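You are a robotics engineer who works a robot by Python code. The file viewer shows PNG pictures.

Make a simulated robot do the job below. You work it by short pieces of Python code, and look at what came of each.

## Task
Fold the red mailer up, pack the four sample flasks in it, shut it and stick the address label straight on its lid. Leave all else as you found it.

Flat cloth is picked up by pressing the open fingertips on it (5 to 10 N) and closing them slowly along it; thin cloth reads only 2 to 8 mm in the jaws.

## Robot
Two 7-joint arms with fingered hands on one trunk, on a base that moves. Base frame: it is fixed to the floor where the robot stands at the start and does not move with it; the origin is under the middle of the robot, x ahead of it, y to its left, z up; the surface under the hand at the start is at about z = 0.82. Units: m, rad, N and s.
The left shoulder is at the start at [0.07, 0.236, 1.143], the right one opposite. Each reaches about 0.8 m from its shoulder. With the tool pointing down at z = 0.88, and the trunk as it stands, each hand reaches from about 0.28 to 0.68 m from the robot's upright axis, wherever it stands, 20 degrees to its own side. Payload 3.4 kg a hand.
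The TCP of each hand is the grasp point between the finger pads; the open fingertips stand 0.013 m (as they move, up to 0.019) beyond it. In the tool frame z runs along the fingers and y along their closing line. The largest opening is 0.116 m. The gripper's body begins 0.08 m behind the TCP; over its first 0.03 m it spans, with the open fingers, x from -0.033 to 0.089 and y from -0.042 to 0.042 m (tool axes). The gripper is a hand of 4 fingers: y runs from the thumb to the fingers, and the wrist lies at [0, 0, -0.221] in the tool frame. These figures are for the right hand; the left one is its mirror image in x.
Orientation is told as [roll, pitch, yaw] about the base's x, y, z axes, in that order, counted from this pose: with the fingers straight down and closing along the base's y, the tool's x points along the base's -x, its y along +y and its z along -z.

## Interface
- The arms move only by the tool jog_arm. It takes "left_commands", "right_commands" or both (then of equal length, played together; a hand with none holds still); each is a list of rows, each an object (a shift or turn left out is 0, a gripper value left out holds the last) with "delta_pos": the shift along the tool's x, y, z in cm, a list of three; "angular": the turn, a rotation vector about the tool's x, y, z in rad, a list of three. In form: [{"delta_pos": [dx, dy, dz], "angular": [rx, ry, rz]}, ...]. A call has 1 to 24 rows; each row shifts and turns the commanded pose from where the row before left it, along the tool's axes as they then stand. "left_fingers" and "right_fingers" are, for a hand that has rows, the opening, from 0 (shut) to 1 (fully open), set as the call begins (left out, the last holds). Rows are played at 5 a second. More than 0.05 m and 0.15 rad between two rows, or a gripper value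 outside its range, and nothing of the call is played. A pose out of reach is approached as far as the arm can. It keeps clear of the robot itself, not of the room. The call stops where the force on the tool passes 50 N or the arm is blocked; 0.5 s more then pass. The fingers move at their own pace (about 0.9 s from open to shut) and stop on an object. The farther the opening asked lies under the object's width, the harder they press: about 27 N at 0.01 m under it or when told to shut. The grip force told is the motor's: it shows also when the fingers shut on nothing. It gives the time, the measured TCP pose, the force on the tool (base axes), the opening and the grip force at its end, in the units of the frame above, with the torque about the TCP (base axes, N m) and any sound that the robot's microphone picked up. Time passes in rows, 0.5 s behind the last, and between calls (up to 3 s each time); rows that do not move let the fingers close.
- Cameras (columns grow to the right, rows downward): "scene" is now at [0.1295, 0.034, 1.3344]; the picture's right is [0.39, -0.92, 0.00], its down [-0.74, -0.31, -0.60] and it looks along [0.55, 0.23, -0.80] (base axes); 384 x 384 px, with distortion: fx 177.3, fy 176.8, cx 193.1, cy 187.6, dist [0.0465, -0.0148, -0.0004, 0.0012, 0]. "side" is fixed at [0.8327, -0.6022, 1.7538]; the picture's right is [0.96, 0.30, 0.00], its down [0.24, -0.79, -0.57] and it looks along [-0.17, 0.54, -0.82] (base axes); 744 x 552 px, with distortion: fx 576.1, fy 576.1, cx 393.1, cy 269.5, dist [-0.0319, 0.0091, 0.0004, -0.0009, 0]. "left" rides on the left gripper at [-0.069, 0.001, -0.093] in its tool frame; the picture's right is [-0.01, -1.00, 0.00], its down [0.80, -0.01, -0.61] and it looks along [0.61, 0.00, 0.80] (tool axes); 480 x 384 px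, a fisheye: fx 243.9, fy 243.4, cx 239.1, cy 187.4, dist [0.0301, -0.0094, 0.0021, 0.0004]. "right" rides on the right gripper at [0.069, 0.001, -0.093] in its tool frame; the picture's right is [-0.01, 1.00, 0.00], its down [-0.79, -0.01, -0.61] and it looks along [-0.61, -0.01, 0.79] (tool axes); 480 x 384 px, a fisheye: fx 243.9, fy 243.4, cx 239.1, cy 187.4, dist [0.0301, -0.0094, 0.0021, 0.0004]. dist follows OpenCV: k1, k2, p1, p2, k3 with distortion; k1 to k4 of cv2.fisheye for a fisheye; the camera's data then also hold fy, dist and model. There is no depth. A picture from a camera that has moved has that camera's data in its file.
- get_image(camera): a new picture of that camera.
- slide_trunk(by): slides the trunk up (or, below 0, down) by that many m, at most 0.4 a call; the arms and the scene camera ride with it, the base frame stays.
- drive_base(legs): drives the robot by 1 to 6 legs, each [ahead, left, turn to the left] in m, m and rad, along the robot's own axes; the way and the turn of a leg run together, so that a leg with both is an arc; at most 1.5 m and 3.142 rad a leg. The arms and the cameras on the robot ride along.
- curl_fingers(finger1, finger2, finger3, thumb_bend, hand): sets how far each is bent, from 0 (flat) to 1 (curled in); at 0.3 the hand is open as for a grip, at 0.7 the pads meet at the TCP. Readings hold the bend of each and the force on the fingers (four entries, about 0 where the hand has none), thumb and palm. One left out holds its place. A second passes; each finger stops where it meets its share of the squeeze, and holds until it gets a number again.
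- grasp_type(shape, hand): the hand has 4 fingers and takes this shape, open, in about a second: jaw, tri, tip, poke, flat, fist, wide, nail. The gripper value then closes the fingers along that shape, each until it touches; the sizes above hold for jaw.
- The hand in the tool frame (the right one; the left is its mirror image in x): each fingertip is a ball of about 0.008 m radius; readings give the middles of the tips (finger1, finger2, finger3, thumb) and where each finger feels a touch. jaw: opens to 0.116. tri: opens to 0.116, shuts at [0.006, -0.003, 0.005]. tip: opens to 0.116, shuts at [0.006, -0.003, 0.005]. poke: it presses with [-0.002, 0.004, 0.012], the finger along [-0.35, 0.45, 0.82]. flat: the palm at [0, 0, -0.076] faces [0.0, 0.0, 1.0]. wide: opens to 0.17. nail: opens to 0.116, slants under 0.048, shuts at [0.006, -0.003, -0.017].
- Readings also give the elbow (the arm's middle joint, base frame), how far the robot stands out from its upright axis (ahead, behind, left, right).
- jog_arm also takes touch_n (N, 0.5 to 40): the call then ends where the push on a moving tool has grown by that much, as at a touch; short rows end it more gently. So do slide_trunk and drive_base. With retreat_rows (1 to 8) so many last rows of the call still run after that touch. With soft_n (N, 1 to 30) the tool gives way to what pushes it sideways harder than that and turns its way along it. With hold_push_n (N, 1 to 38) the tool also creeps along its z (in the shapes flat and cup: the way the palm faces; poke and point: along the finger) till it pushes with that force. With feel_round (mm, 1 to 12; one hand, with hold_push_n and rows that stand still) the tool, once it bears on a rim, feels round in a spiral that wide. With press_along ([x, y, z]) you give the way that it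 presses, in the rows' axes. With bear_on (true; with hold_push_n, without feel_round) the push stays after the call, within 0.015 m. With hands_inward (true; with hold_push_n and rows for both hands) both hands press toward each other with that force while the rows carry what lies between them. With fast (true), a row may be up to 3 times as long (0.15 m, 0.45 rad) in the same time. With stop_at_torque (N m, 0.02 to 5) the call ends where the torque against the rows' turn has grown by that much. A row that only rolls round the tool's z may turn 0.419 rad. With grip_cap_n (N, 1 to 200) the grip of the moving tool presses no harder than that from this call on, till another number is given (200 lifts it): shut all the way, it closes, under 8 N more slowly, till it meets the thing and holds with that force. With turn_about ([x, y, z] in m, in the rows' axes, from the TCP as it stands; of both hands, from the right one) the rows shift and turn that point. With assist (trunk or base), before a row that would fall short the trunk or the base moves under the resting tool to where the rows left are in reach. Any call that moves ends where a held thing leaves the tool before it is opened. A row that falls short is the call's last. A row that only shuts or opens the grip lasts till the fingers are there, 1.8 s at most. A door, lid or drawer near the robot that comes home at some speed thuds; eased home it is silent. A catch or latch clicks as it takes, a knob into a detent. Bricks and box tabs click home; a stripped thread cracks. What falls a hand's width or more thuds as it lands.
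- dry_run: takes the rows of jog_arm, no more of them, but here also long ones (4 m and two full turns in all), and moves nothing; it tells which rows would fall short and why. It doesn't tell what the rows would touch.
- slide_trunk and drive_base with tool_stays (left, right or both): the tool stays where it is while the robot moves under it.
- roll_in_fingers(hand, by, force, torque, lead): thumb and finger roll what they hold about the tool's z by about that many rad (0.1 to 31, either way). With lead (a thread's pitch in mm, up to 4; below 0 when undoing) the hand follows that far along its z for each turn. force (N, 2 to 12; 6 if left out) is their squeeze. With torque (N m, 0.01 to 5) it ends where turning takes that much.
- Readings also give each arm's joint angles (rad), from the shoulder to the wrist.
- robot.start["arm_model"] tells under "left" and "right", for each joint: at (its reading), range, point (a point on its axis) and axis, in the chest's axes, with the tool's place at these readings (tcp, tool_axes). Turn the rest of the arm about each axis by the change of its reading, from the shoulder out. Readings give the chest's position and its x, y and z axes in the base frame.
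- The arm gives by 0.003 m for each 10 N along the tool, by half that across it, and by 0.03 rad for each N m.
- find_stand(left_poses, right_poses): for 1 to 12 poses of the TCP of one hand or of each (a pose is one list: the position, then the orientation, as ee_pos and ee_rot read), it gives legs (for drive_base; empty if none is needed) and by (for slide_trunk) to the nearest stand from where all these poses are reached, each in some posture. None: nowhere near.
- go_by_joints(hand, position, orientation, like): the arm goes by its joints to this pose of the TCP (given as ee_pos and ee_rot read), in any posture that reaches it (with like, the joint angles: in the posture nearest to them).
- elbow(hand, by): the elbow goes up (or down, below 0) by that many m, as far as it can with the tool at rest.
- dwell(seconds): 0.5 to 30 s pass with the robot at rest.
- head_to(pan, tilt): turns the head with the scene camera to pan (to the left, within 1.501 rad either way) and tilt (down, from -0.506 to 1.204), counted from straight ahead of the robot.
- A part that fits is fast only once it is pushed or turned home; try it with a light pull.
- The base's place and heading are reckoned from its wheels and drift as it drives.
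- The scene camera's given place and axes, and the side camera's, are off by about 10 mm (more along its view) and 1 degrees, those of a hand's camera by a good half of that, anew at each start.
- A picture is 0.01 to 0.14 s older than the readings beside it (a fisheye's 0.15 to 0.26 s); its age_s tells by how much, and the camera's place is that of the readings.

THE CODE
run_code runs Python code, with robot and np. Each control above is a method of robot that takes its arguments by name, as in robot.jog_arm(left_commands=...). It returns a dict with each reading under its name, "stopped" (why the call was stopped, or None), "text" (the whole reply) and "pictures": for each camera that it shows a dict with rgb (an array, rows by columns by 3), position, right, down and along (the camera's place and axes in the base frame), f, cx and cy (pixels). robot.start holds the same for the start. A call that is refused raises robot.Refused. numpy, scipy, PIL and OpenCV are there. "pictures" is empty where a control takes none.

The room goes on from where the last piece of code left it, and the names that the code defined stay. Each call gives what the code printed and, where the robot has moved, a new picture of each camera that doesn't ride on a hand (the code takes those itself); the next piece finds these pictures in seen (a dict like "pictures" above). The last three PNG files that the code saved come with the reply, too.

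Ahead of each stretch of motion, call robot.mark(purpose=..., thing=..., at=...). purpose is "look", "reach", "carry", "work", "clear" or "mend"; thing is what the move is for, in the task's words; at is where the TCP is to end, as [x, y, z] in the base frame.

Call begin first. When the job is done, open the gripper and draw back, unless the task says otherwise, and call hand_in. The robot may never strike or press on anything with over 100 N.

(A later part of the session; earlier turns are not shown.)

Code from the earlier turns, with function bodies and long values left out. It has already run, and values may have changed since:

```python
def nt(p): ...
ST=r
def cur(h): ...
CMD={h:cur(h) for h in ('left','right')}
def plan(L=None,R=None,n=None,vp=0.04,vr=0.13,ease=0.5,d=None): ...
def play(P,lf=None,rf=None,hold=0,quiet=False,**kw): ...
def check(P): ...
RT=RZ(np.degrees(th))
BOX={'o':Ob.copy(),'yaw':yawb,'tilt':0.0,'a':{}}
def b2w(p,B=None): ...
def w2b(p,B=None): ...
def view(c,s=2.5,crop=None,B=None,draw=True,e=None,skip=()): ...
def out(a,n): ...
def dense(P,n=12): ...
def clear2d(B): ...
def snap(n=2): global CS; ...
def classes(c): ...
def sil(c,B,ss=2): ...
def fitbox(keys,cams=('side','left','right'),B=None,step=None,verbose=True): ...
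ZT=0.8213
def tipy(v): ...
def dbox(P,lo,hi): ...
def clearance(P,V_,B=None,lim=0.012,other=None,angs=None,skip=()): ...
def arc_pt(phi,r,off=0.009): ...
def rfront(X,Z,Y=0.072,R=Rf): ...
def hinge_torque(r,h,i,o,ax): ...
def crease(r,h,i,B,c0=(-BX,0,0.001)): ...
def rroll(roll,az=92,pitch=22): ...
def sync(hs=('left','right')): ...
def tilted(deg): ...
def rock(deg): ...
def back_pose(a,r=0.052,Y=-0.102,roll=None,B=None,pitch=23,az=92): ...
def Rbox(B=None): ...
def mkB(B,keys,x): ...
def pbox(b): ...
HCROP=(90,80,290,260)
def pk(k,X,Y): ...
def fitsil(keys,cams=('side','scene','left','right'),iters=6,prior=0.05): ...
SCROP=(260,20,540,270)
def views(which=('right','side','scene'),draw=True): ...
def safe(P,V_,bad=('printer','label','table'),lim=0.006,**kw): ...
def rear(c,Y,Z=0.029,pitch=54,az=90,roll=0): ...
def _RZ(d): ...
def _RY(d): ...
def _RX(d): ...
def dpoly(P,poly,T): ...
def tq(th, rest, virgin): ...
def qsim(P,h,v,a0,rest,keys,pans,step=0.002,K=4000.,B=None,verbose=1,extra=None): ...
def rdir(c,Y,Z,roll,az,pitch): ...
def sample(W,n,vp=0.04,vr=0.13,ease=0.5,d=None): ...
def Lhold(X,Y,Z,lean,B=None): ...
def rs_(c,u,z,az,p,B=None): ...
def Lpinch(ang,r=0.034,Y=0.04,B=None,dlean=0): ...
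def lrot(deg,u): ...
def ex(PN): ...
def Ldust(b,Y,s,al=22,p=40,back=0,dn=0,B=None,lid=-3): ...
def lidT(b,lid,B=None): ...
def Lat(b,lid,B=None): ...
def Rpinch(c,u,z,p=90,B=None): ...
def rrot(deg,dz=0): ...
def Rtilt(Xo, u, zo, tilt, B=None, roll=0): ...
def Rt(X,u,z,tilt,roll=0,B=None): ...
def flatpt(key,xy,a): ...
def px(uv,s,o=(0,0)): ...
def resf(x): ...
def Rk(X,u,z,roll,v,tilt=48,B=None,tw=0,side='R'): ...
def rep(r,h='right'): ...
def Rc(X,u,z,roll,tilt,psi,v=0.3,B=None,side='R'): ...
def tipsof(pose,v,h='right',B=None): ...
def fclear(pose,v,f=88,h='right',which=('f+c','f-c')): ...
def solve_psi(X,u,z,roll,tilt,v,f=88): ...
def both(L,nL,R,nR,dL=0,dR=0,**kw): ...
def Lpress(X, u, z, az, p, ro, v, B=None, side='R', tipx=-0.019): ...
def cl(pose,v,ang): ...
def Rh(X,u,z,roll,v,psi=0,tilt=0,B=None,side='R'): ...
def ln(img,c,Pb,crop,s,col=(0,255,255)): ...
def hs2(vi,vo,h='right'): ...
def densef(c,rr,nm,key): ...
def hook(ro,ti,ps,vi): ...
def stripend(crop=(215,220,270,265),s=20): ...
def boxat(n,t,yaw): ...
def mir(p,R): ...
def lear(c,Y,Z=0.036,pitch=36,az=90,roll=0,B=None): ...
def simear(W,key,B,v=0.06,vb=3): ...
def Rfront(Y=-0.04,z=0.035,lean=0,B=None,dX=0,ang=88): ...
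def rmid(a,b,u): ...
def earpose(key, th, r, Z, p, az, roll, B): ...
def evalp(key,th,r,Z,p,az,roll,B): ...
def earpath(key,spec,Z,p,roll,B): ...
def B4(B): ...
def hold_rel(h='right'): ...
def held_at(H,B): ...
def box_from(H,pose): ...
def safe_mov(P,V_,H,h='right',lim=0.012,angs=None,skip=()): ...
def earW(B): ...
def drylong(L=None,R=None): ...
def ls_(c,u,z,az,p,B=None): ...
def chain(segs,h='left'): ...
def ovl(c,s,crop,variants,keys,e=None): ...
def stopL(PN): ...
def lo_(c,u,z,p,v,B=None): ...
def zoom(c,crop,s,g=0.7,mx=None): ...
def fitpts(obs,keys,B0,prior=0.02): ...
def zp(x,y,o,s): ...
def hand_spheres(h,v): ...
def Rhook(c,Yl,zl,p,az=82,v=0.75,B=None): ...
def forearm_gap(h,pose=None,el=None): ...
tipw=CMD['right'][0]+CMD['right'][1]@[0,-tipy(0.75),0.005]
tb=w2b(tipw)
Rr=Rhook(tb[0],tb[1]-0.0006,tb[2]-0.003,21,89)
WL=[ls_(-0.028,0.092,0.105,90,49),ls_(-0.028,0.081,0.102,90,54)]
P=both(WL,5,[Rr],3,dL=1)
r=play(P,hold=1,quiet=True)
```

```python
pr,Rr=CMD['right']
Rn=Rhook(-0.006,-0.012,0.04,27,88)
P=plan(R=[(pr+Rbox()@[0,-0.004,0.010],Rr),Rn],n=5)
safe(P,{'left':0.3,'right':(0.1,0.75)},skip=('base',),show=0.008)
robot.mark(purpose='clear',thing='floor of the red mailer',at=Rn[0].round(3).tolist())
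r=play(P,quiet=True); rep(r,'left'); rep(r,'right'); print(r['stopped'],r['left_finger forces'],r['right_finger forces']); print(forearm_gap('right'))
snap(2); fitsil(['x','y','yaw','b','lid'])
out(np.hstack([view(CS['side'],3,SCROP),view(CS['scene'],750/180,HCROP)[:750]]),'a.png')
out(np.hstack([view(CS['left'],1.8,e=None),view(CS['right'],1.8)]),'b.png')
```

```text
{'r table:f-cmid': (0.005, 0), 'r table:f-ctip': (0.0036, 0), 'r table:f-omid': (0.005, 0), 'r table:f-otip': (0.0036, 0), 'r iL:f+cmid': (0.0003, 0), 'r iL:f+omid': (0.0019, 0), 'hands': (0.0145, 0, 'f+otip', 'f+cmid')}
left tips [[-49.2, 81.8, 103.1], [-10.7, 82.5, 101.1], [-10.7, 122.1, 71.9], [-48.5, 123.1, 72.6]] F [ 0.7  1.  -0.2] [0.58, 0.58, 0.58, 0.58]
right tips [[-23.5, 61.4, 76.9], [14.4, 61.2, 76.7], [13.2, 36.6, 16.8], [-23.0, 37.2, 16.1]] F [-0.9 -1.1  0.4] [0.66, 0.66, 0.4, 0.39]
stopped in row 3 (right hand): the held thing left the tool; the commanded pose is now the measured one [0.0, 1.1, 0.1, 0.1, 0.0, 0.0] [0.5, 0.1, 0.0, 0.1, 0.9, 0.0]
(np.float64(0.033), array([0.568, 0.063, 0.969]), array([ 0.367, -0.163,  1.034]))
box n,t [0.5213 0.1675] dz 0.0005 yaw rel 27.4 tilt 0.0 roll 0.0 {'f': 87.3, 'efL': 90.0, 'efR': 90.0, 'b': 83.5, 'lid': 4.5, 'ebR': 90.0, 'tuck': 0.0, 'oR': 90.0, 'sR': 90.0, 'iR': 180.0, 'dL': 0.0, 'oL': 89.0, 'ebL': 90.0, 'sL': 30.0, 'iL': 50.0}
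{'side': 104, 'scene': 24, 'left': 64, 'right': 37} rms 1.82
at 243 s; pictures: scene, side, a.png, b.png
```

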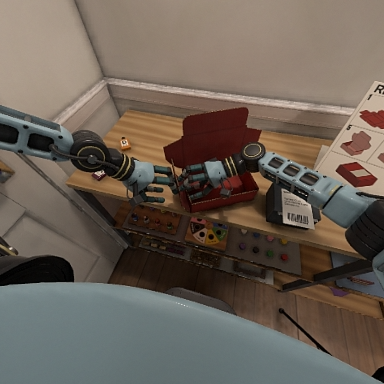

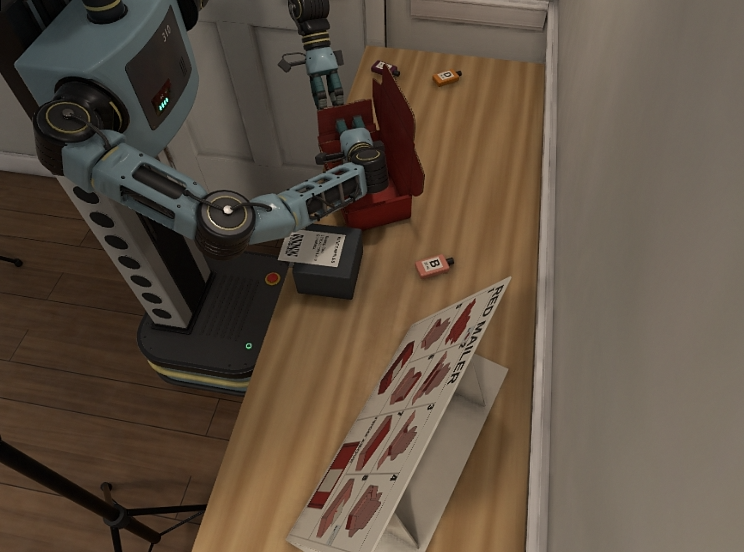

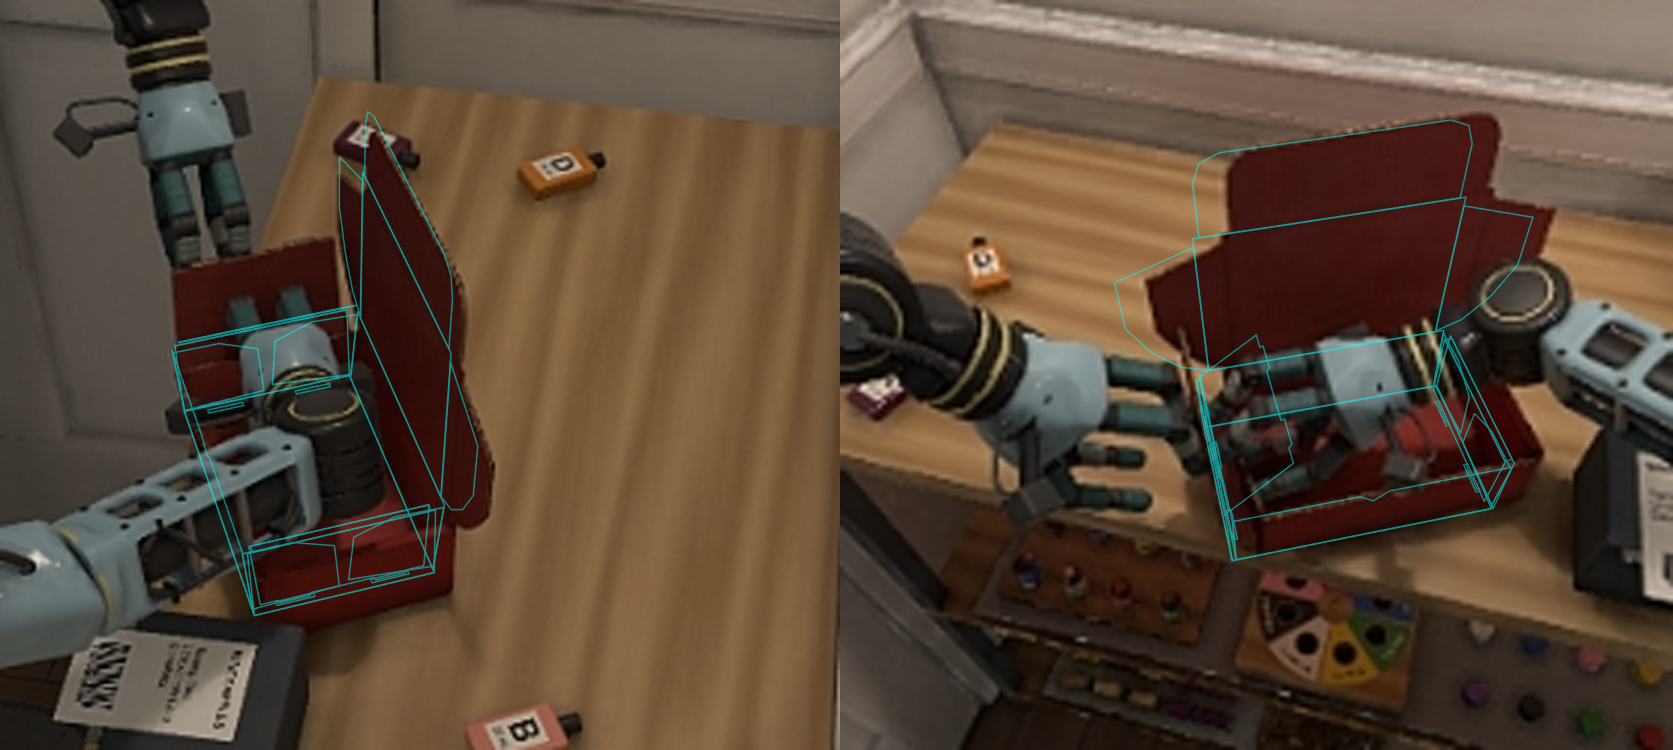

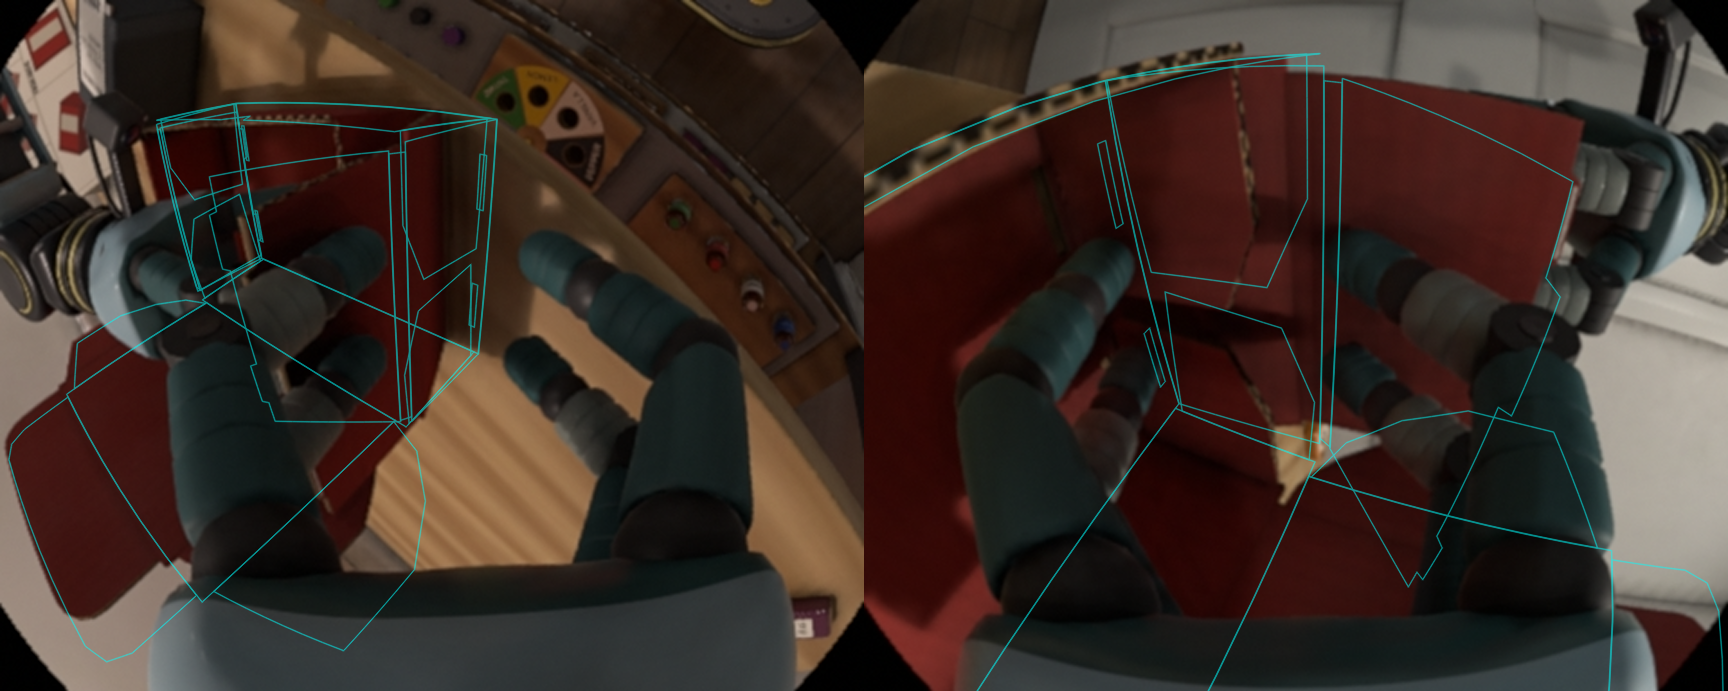

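```python
Bprev=boxat(0.506,0.2045,27.1); Bprev['a'].update(b=87,lid=1.5)
BOX.update(mkB(Bprev,[],[])); BOX['o']=b2w([0,-0.063,0],Bprev); BOX['a'].update(oL=68,sL=14,iL=24,efL=88,ebL=88)
fitsil(['x','y','yaw','b','lid','oL','iL'],cams=('side','scene','left'))
out(np.hstack([view(CS['side'],3,SCROP),view(CS['scene'],750/180,HCROP)[:750]]),'a.png')
out(np.hstack([view(CS['left'],1.8,e=None),view(CS['right'],1.8)]),'b.png')
rep(r,'left'); rep(r,'right'); print(nt(b2w([[-0.068,-0.11,0],[0.068,-0.11,0],[-0.066,0.107,0]])))
out(np.hstack([zoom(CS['scene'],(150,140,290,240),7,mx=200),zoom(CS['side'],(290,170,390,270),7,mx=200)]),'c.png')
```

```text
box n,t [0.533  0.1479] dz 0.0005 yaw rel 28.6 tilt 0.0 roll 0.0 {'f': 87.3, 'efL': 88.0, 'efR': 90.0, 'b': 85.8, 'lid': 2.7, 'ebR': 90.0, 'tuck': 0.0, 'oR': 90.0, 'sR': 90.0, 'iR': 180.0, 'dL': 0.0, 'oL': 64.8, 'ebL': 88.0, 'sL': 14.0, 'iL': 23.8}
{'side': 231, 'scene': 147, 'left': 108} rms 1.45
left tips [[-43.8, 145.6, 103.1], [-5.3, 145.4, 101.1], [-4.3, 185.0, 71.9], [-42.1, 186.9, 72.6]] F [ 0.7  1.  -0.2] [0.58, 0.58, 0.58, 0.58]
right tips [[-18.6, 124.6, 76.9], [19.3, 123.5, 76.7], [17.4, 98.9, 16.8], [-18.8, 100.5, 16.1]] F [-0.9 -1.1  0.4] [0.66, 0.66, 0.4, 0.39]
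[[0.5259 0.0188]
 [0.6453 0.0838]
 [0.4239 0.2103]]
at 243 s; pictures: a.png, b.png, c.png
```

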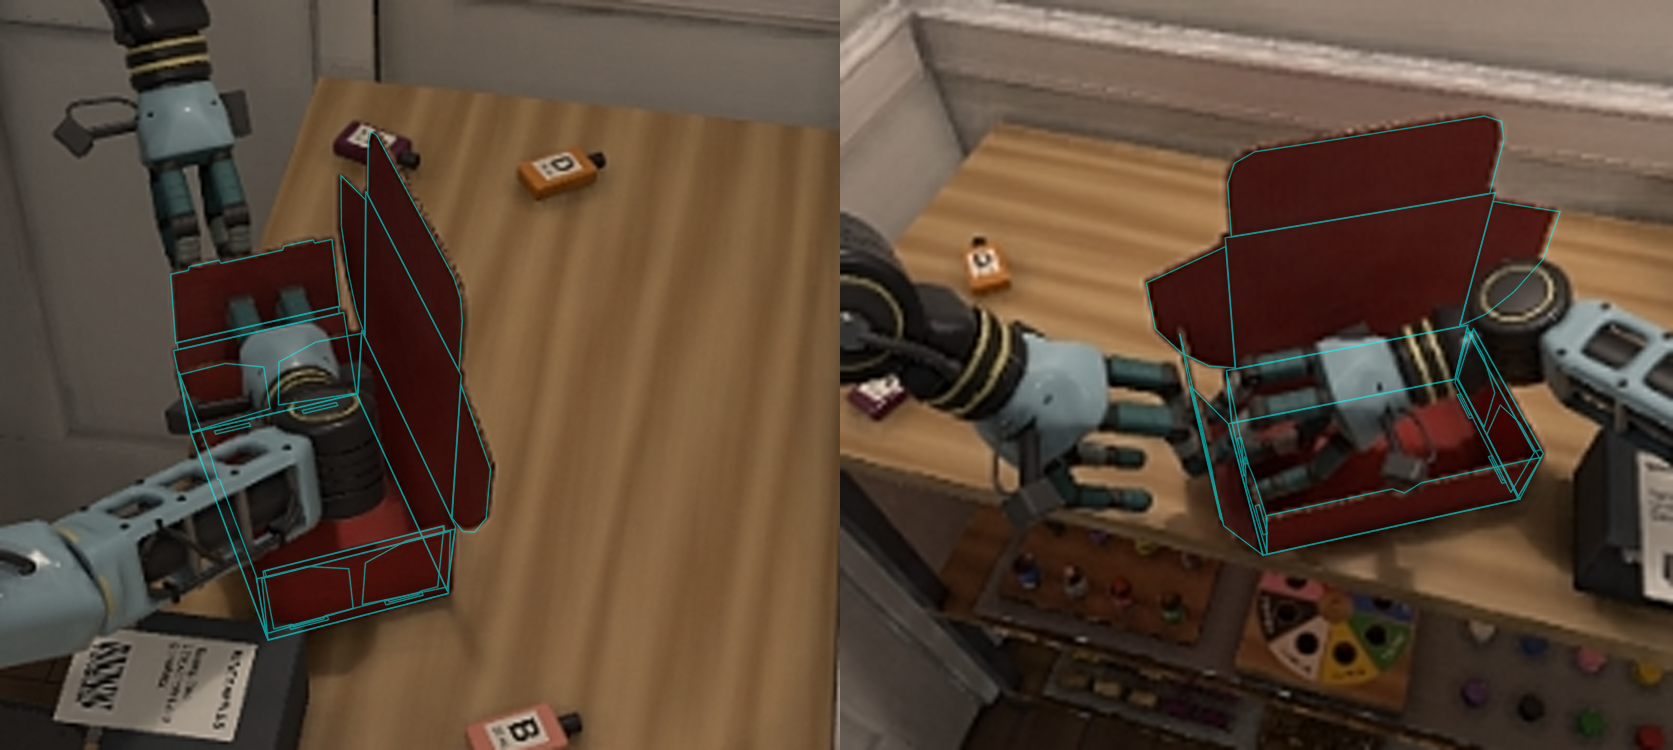

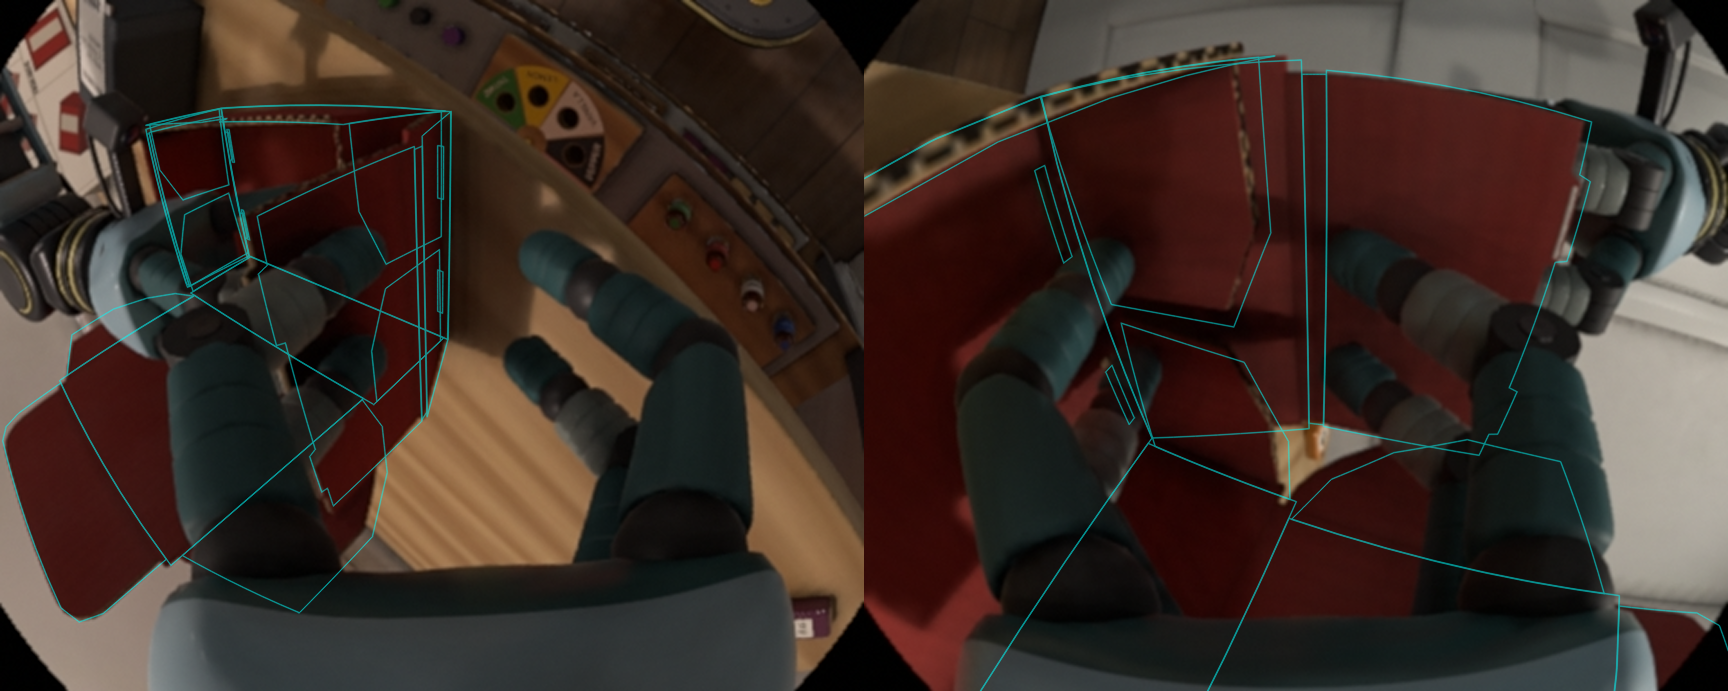

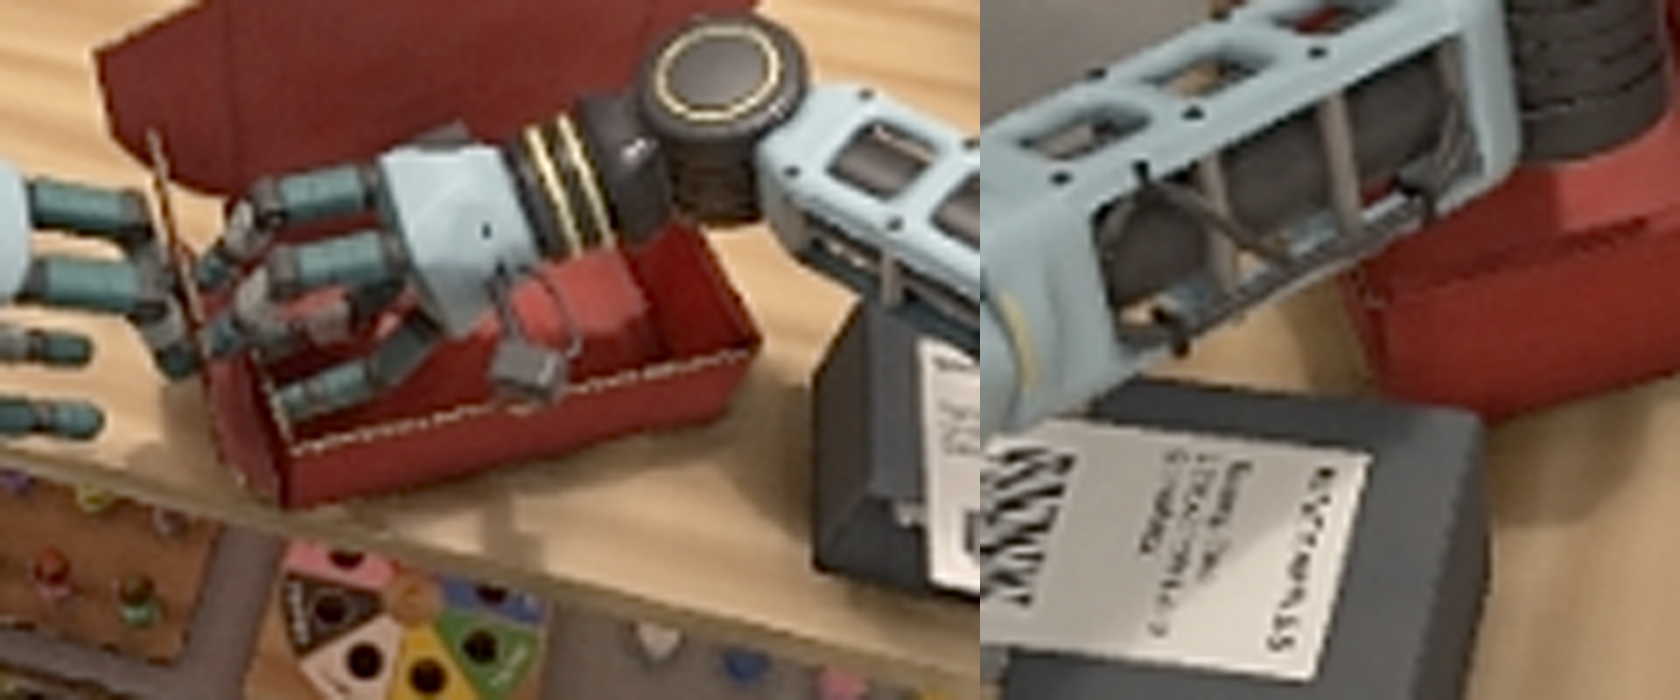

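```python
WL=[ls_(-0.024,0.175,0.088,90,47),ls_(-0.024,0.208,0.058,90,40)]
P=plan(L=WL,vp=0.018)
safe(P,{'left':0.3,'right':(0.1,0.75)},skip=('oL','sL','iL'),show=0.012)
robot.mark(purpose='mend',thing='left side wall of the red mailer',at=WL[-1][0].round(3).tolist())
r=play(P,quiet=True); rep(r,'left'); rep(r,'right'); print(r['stopped'],r['left_finger forces'],r['right_finger forces'])
snap(2); BOX['a'].update(oL=35,sL=5,iL=9,efL=80,ebL=80); fitsil(['x','y','yaw','b','lid','oL','iL'],cams=('side','scene','left'))
out(np.hstack([view(CS['side'],3,SCROP),view(CS['scene'],750/180,HCROP)[:750]]),'a.png')
out(np.hstack([view(CS['left'],1.8,e=None),view(CS['right'],1.8)]),'b.png')
```

```text
{'hands': (0.0238, 0, 'f+otip', 'f+cmid')}
left tips [[-42.2, 152.7, 100.2], [-3.7, 152.8, 98.2], [-3.2, 191.6, 67.8], [-41.0, 193.1, 68.4]] F [-0.6 -0.1  0.2] [0.58, 0.58, 0.58, 0.58]
right tips [[-19.8, 123.2, 76.1], [19.0, 123.0, 75.1], [17.3, 98.7, 14.0], [-19.1, 100.2, 14.4]] F [-0.7 -1.6  0.3] [0.66, 0.66, 0.4, 0.39]
stopped in row 3 (right hand): the held thing left the tool; the commanded pose is now the measured one [0.0, 0.3, 0.0, 0.0, 0.1, 0.1] [0.0, 0.0, 0.0, 0.0, 0.1, 0.0]
box n,t [0.5333 0.1494] dz 0.0005 yaw rel 28.7 tilt 0.0 roll 0.0 {'f': 87.3, 'efL': 80.0, 'efR': 90.0, 'b': 86.8, 'lid': 1.7, 'ebR': 90.0, 'tuck': 0.0, 'oR': 90.0, 'sR': 90.0, 'iR': 180.0, 'dL': 0.0, 'oL': 60.5, 'ebL': 80.0, 'sL': 5.0, 'iL': -40.7}
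{'side': 229, 'scene': 161, 'left': 121} rms 1.50
at 244 s; pictures: scene, side, a.png, b.png
```

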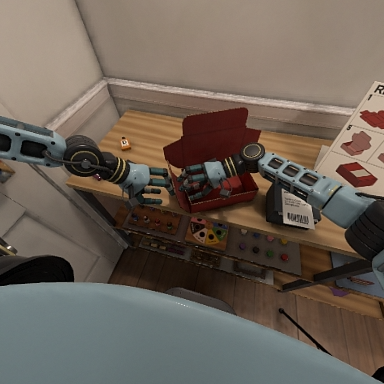

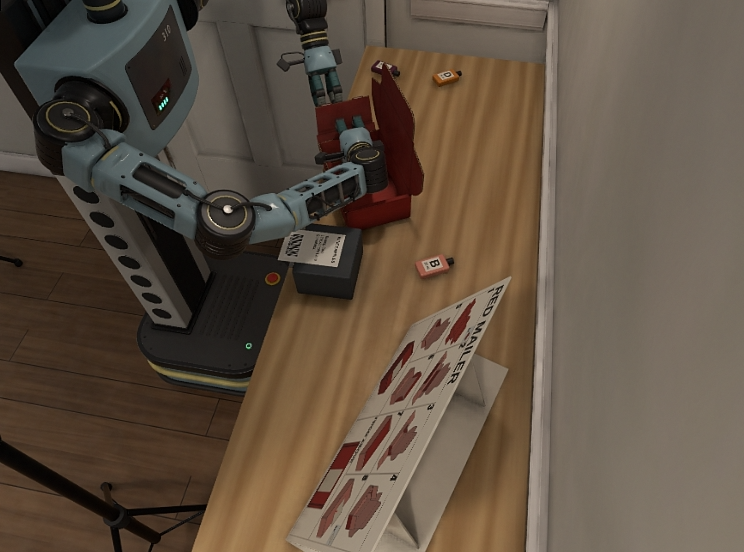

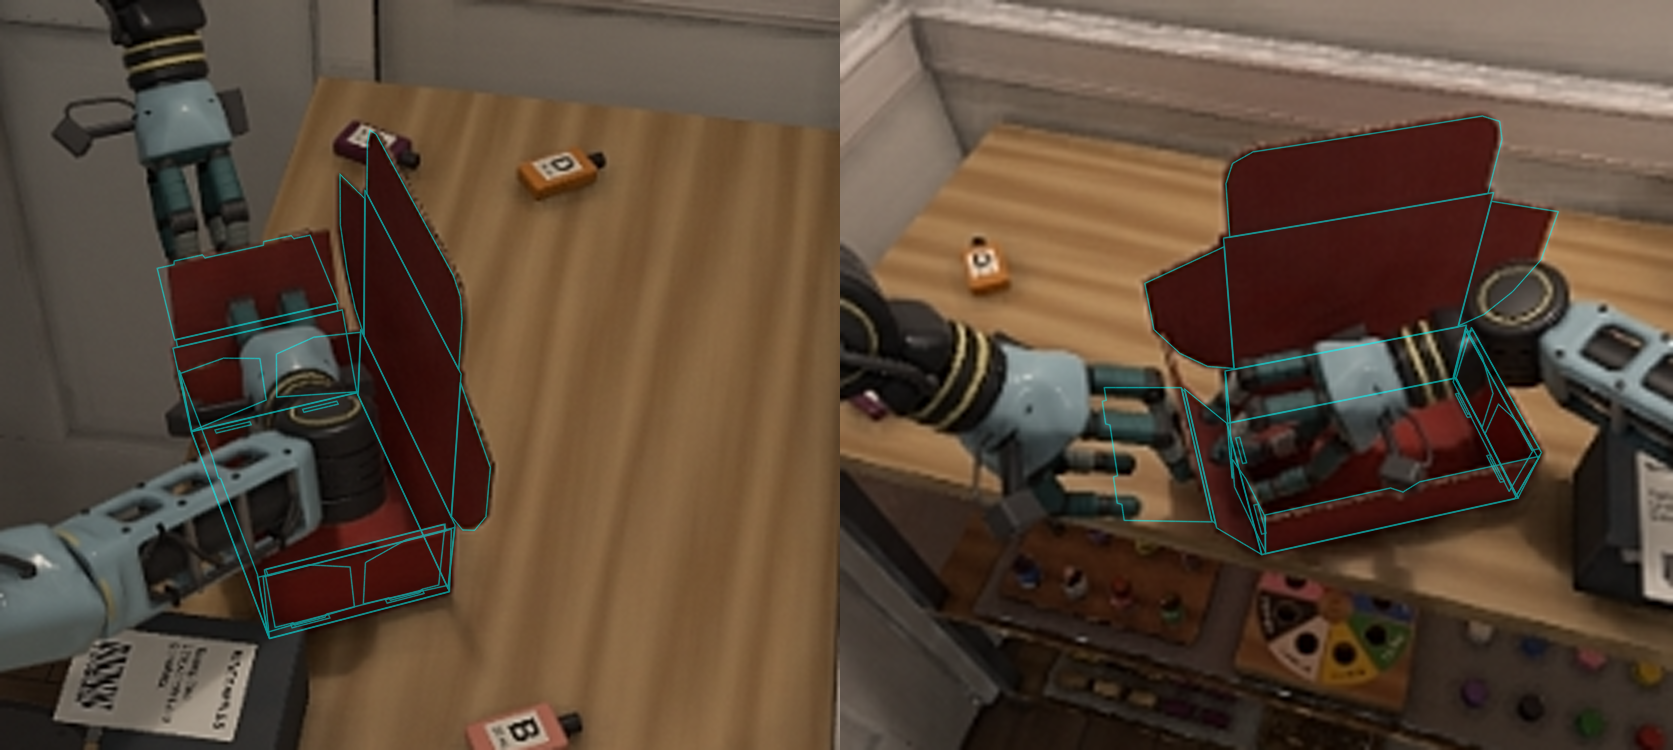

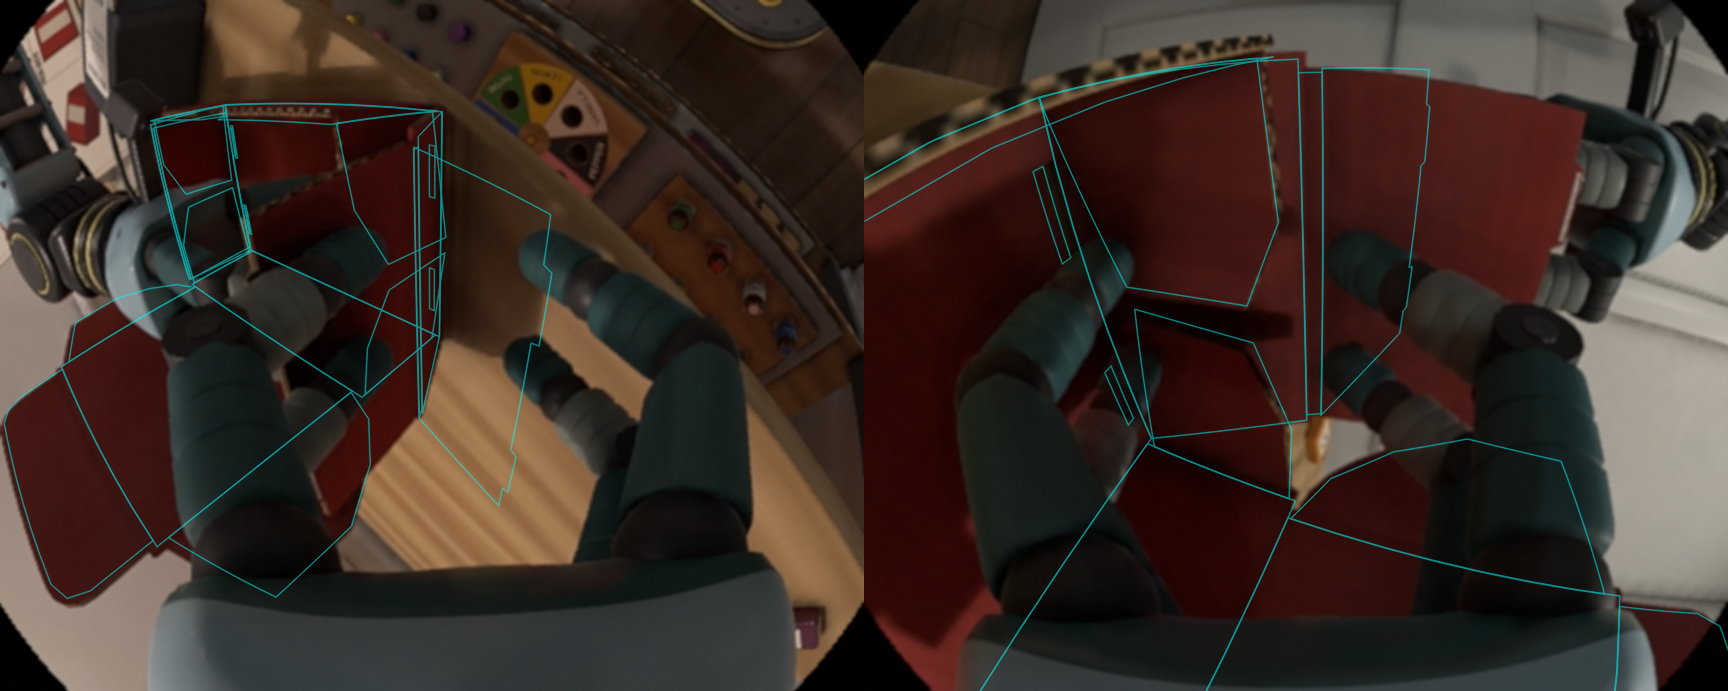

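```python
BOX['a'].update(oL=60,sL=12,iL=21,efL=85,ebL=85)
WL=[ls_(-0.022,0.166,0.094,90,48)]
WR=[Rhook(-0.004,0.07,0.028,27,89),Rhook(-0.006,0.01,0.036,40,89),Rhook(-0.006,-0.028,0.022,49,89),Rhook(-0.006,-0.032,-0.001,50,89)]
P=both(WL,3,WR,10,dR=1)
ok=safe(P,{'left':0.3,'right':(0.1,0.75)},skip=('base',),show=0.012); check(P); print(forearm_gap('right',WR[-1]))
```

```text
{'l iL:f+cmid': (-0.0033, 0), 'l iL:f+ctip': (0.0002, 0), 'l iL:f+omid': (-0.0031, 0), 'l iL:f+otip': (-0.0, 0), 'r table:f-cmid': (-0.0032, 10), 'r table:f-ctip': (-0.0085, 10), 'r table:f-omid': (-0.0032, 10), 'r table:f-otip': (-0.0085, 10), 'r efL:f-cmid': (0.0069, 0), 'r efL:f-ctip': (-0.0008, 0), 'r ebL:f-omid': (0.0091, 0), 'r ebL:f-otip': (0.0013, 0), 'r oL:f-ctip': (0.0048, 0), 'r oL:f-otip': (0.0063, 0), 'r iL:f+ctip': (0.0104, 0), 'hands': (0.0247, 0, 'f+otip', 'f+cmid')}
11 rows: every row is in reach
(np.float64(0.0729), array([0.593, 0.025, 1.027]), array([ 0.368, -0.16 ,  1.032]))
at 244 s; pictures: scene, side
```

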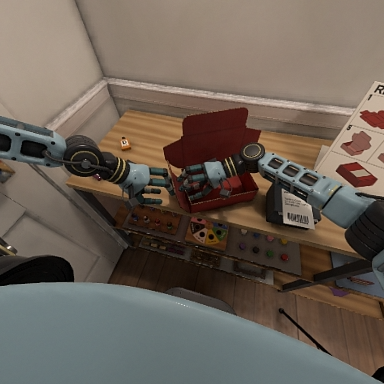

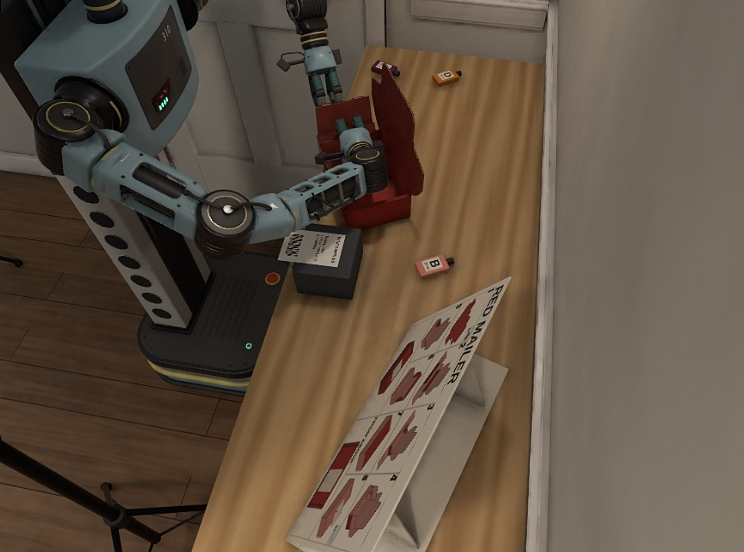

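```python
robot.mark(purpose='reach',thing='floor of the red mailer',at=WR[-1][0].round(3).tolist())
r=play(P,hold=1,quiet=True); rep(r,'left'); rep(r,'right'); print(r['stopped'],r['left_finger forces'],r['right_finger forces']); print(forearm_gap('right'))
snap(2); BOX['a'].update(oL=54,sL=10,iL=18); fitsil(['x','y','yaw','b','lid'],cams=('side','scene','left','right'))
out(np.hstack([view(CS['side'],3,SCROP),view(CS['scene'],750/180,HCROP)[:750]]),'a.png')
out(np.hstack([view(CS['left'],1.8,e=None),view(CS['right'],1.8)]),'b.png')
```

```text
left tips [[-43.3, 169.0, 96.9], [-4.8, 169.2, 94.9], [-4.5, 205.4, 61.6], [-42.3, 206.8, 62.1]] F [0.1 0.8 0.8] [0.58, 0.58, 0.58, 0.58]
right tips [[-24.4, 15.3, 48.8], [14.3, 15.2, 47.3], [13.3, -30.6, 9.7], [-24.7, -31.5, 9.9]] F [-2.4 -4.4 22. ] [0.66, 0.66, 0.44, 0.42]
None [0.1, 0.0, 0.0, 0.1, 0.0, 0.1] [0.0, 0.0, 8.5, 0.0, 13.3, 0.1]
(np.float64(0.0891), array([0.591, 0.025, 1.037]), array([ 0.382, -0.188,  1.098]))
box n,t [0.5321 0.1498] dz 0.0005 yaw rel 28.6 tilt 0.0 roll 0.0 {'f': 87.3, 'efL': 85.0, 'efR': 90.0, 'b': 86.8, 'lid': 1.5, 'ebR': 90.0, 'tuck': 0.0, 'oR': 90.0, 'sR': 90.0, 'iR': 180.0, 'dL': 0.0, 'oL': 54.0, 'ebL': 85.0, 'sL': 10.0, 'iL': 18.0}
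{'side': 222, 'scene': 193, 'left': 153, 'right': 120} rms 1.31
at 248 s; pictures: scene, side, a.png, b.png
```

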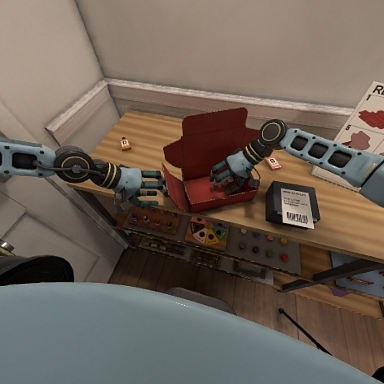

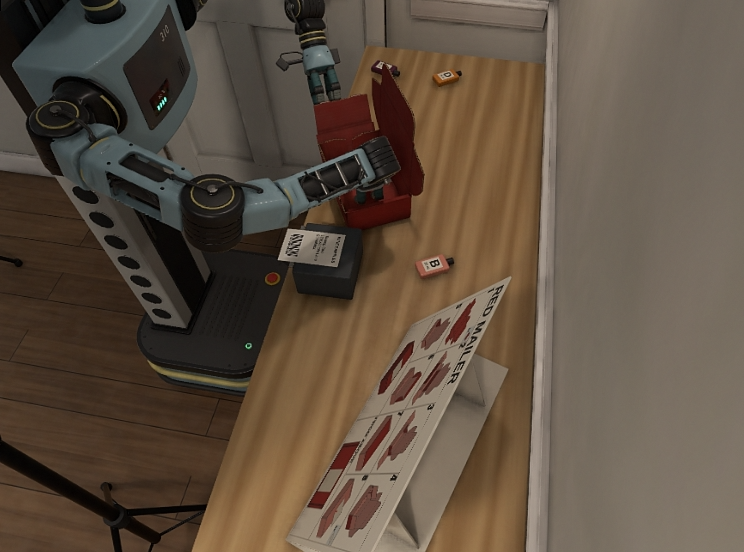

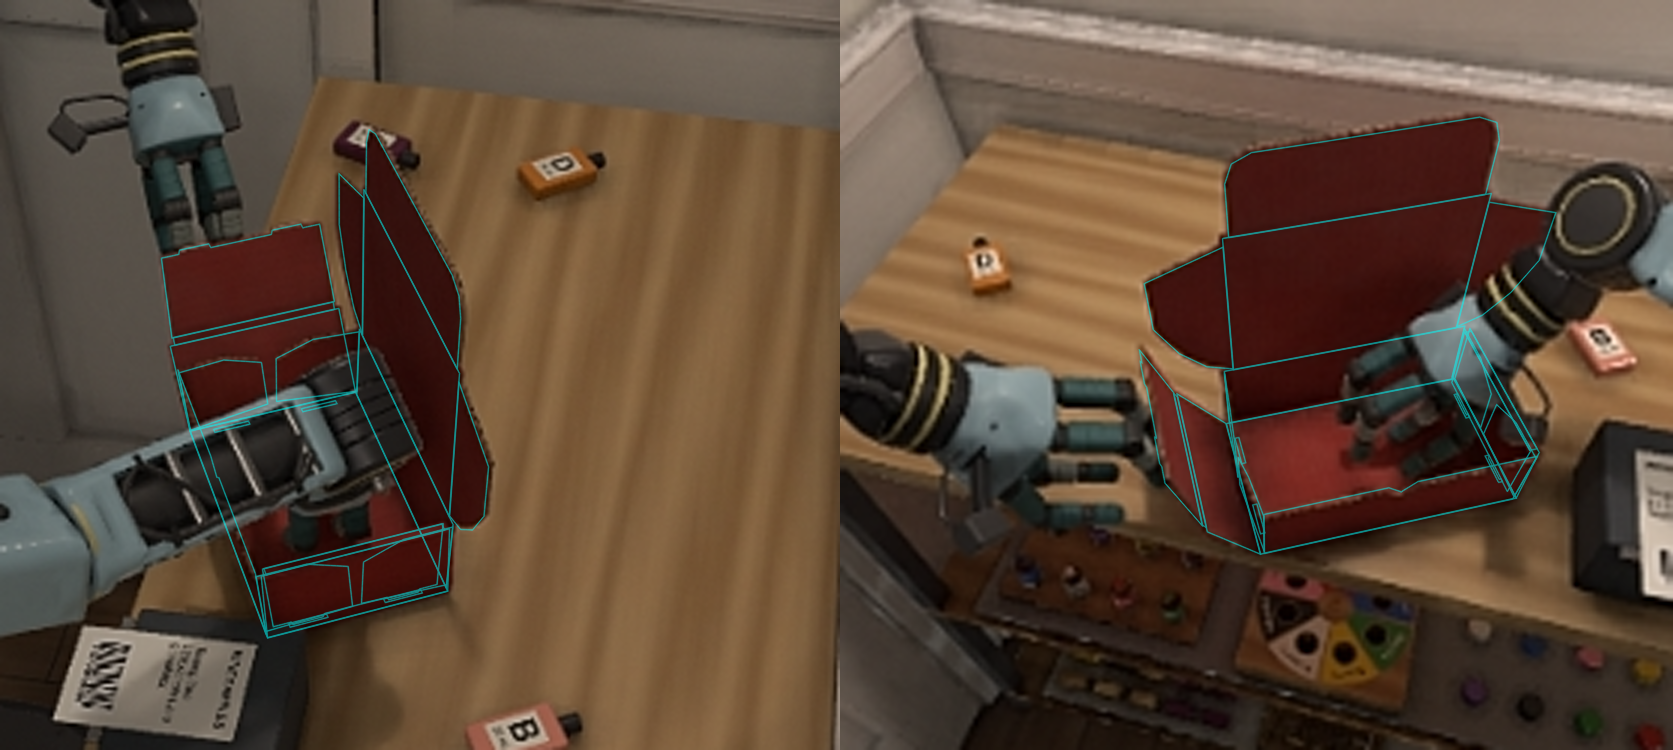

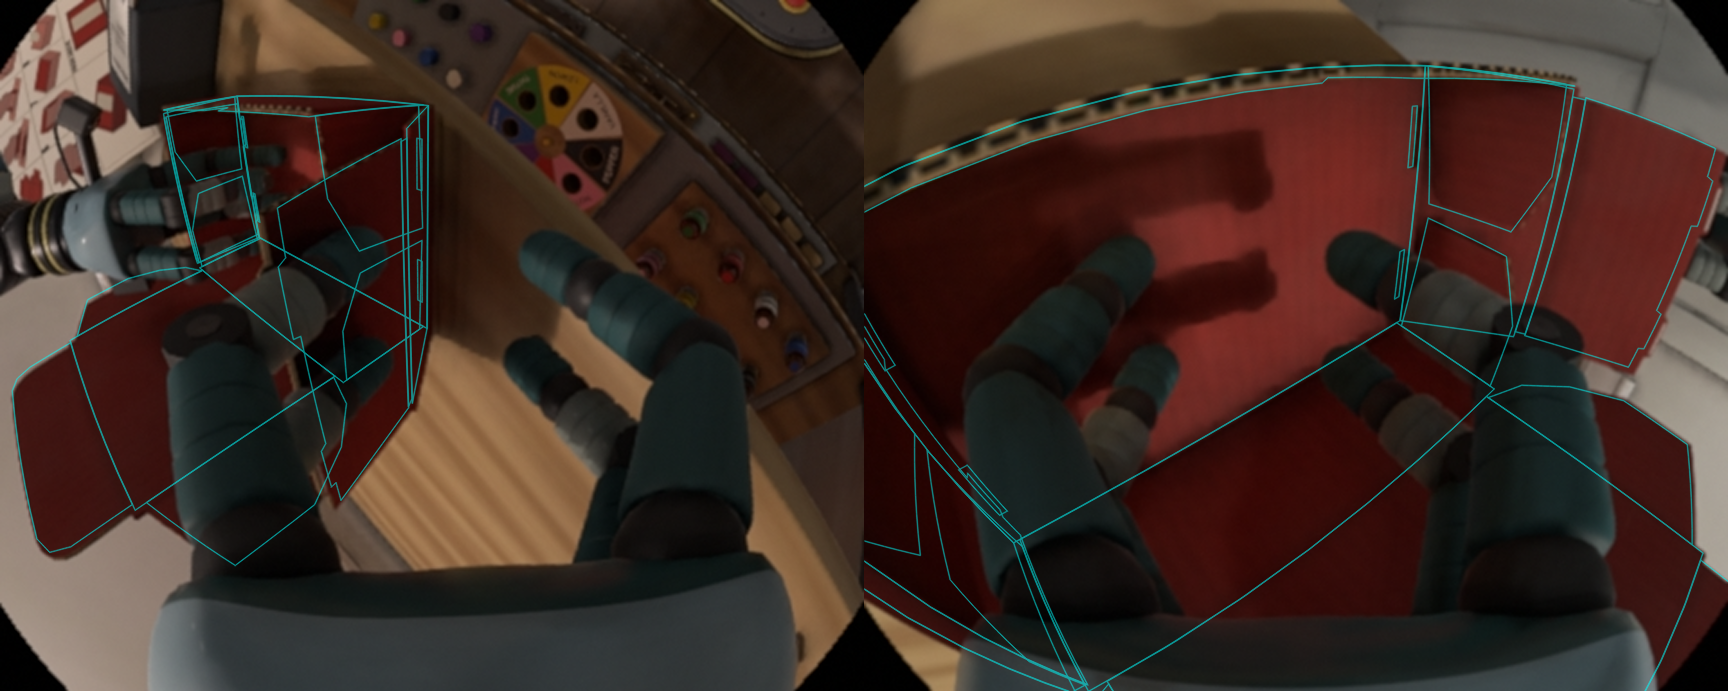

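```python
c_=-0.024
WA=[ls_(c_,0.14,0.098,90,45),ls_(c_,0.112,0.103,90,46),ls_(c_,0.092,0.105,90,50),ls_(c_,0.080,0.101,90,55),lo_(c_,0.1185,0.066,62,0.3),lo_(c_,0.1175,0.054,71,0.3),lo_(c_,0.1175,0.042,78,0.3)]
P=plan(L=WA,vp=0.012,vr=0.09)
check(P)
log,rest=qsim([CMD['left']]+P['left'],'left',0.3,dict(BOX['a'],oL=54,sL=10,jL=8),{'oL':54.,'sL':10.,'jL':8.},['oL','sL','jL'],['oL','sL','iL'],verbose=2,extra=stopL)
angs=[{k:l[k] for k in('oL','sL','iL')} for l in log[1:]]
safe({'right':[CMD['right']]*len(angs)},{'left':0.3,'right':(0.1,0.7)},angs=angs,skip=('base',),show=0.02)
safe(P,{'left':0.3,'right':(0.1,0.7)},angs=angs,skip=('efL','ebL','oL','sL','iL'),show=0.015)
```

```text
12 rows: every row is in reach
0 {'oL': 52, 'sL': 15, 'jL': 13} {'iL:f+cmid': 6.8, 'iL:f+omid': 2.3}
2 {'oL': 64, 'sL': 11, 'jL': 9} {'iL:f+ctip': 0.2, 'iL:f+otip': 0.1}
4 {'oL': 73, 'sL': 19, 'jL': 16} {'iL:f+ctip': 0.3, 'iL:f+otip': 0.3}
6 {'oL': 83, 'sL': 24, 'jL': 21} {'iL:f+ctip': 0.3, 'iL:f+otip': 0.3}
8 {'oL': 91, 'sL': 35, 'jL': 30} {'iL:f+ctip': 0.6, 'iL:f+otip': 0.6}
10 {'oL': 91, 'sL': 54, 'jL': 47} {'iL:f+ctip': 1.3, 'iL:f+otip': 1.3}
12 {'oL': 87, 'sL': 67, 'jL': 61} {'oL:f-ctip': 0.7, 'oL:f-otip': 0.7, 'iL:f+ctip': 1.3, 'iL:f+otip': 1.3}
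rest {'oL': 54, 'sL': 10, 'jL': 8}
{'r table:f-cmid': (-0.0017, 11), 'r table:f-ctip': (-0.0066, 11), 'r table:f-omid': (-0.0017, 11), 'r table:f-otip': (-0.0066, 11), 'r sR:palm': (0.0175, 0), 'r iR:palm': (0.0175, 0), 'hands': (0.1286, 11, 'f+ctip', 'f+cmid'), 'r iL:f+cmid': (0.0081, 8), 'r iL:f+omid': (0.0107, 8), 'r iL:f+ctip': (0.0162, 9), 'r iL:f+otip': (0.0183, 9)}
{'hands': (0.0157, 11, 'f+omid', 'f+cmid')}
at 248 s; pictures: scene, side
```

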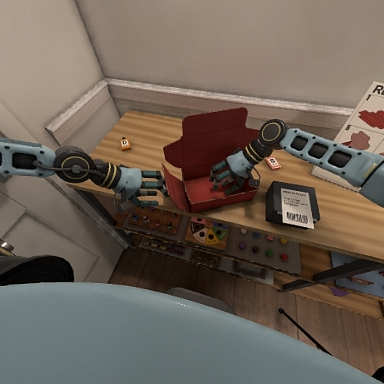

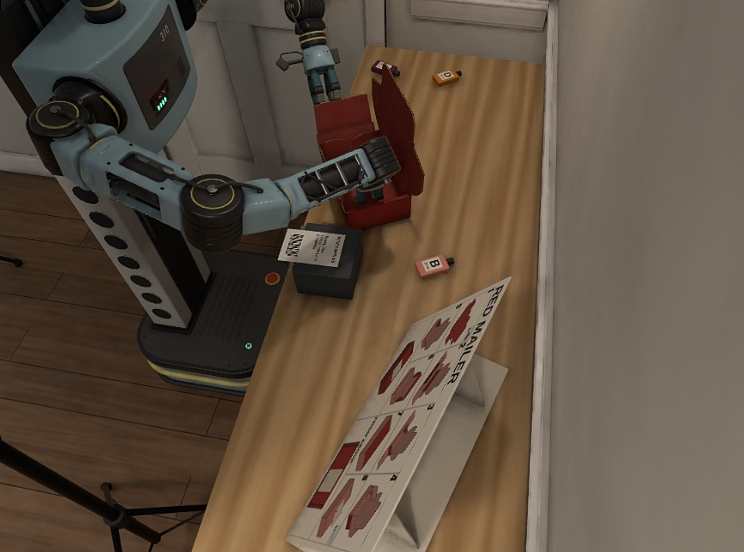

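```python
P=plan(L=WA,n=15,vp=0.012,vr=0.09)
robot.mark(purpose='work',thing='left side wall of the red mailer',at=WA[-1][0].round(3).tolist())
r=play(P,hold=1,quiet=True); rep(r,'left'); rep(r,'right'); print(r['stopped'],r['left_finger forces'],r['right_finger forces'])
snap(3); BOX['a'].update(oL=89,sL=65,iL=125,efL=90,ebL=90); fitsil(['x','y','yaw','b','lid'],cams=('side','scene','left','right'))
out(np.hstack([view(CS['side'],3,SCROP),view(CS['scene'],750/180,HCROP)[:750]]),'a.png')
out(np.hstack([view(CS['left'],1.8,e=None),view(CS['right'],1.8)]),'b.png')
out(np.hstack([zoom(CS['left'],(150,20,350,220),3.5,mx=130),zoom(CS['right'],(250,20,450,220),3.5,mx=130)]),'c.png')
```

```text
left tips [[-45.8, 69.5, 55.9], [-8.0, 69.7, 56.2], [-7.2, 117.7, 45.4], [-45.0, 119.0, 46.4]] F [1.5 0.6 4.6] [0.58, 0.58, 0.58, 0.58]
right tips [[-23.5, 14.1, 48.7], [15.2, 14.2, 47.3], [14.5, -31.5, 9.5], [-24.1, -30.8, 11.1]] F [-1.4 -2.7 19.9] [0.66, 0.66, 0.44, 0.42]
None [2.0, 1.5, 0.0, 0.0, 0.0, 0.0] [0.0, 0.1, 7.0, 0.1, 13.2, 0.1]
box n,t [0.5335 0.1504] dz 0.0005 yaw rel 28.6 tilt 0.0 roll 0.0 {'f': 87.3, 'efL': 90.0, 'efR': 90.0, 'b': 87.9, 'lid': 0.6, 'ebR': 90.0, 'tuck': 0.0, 'oR': 90.0, 'sR': 90.0, 'iR': 180.0, 'dL': 0.0, 'oL': 89.0, 'ebL': 90.0, 'sL': 65.0, 'iL': 125.0}
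{'side': 154, 'scene': 52, 'left': 74, 'right': 47} rms 1.32
at 252 s; pictures: scene, side, a.png, b.png, c.png
```

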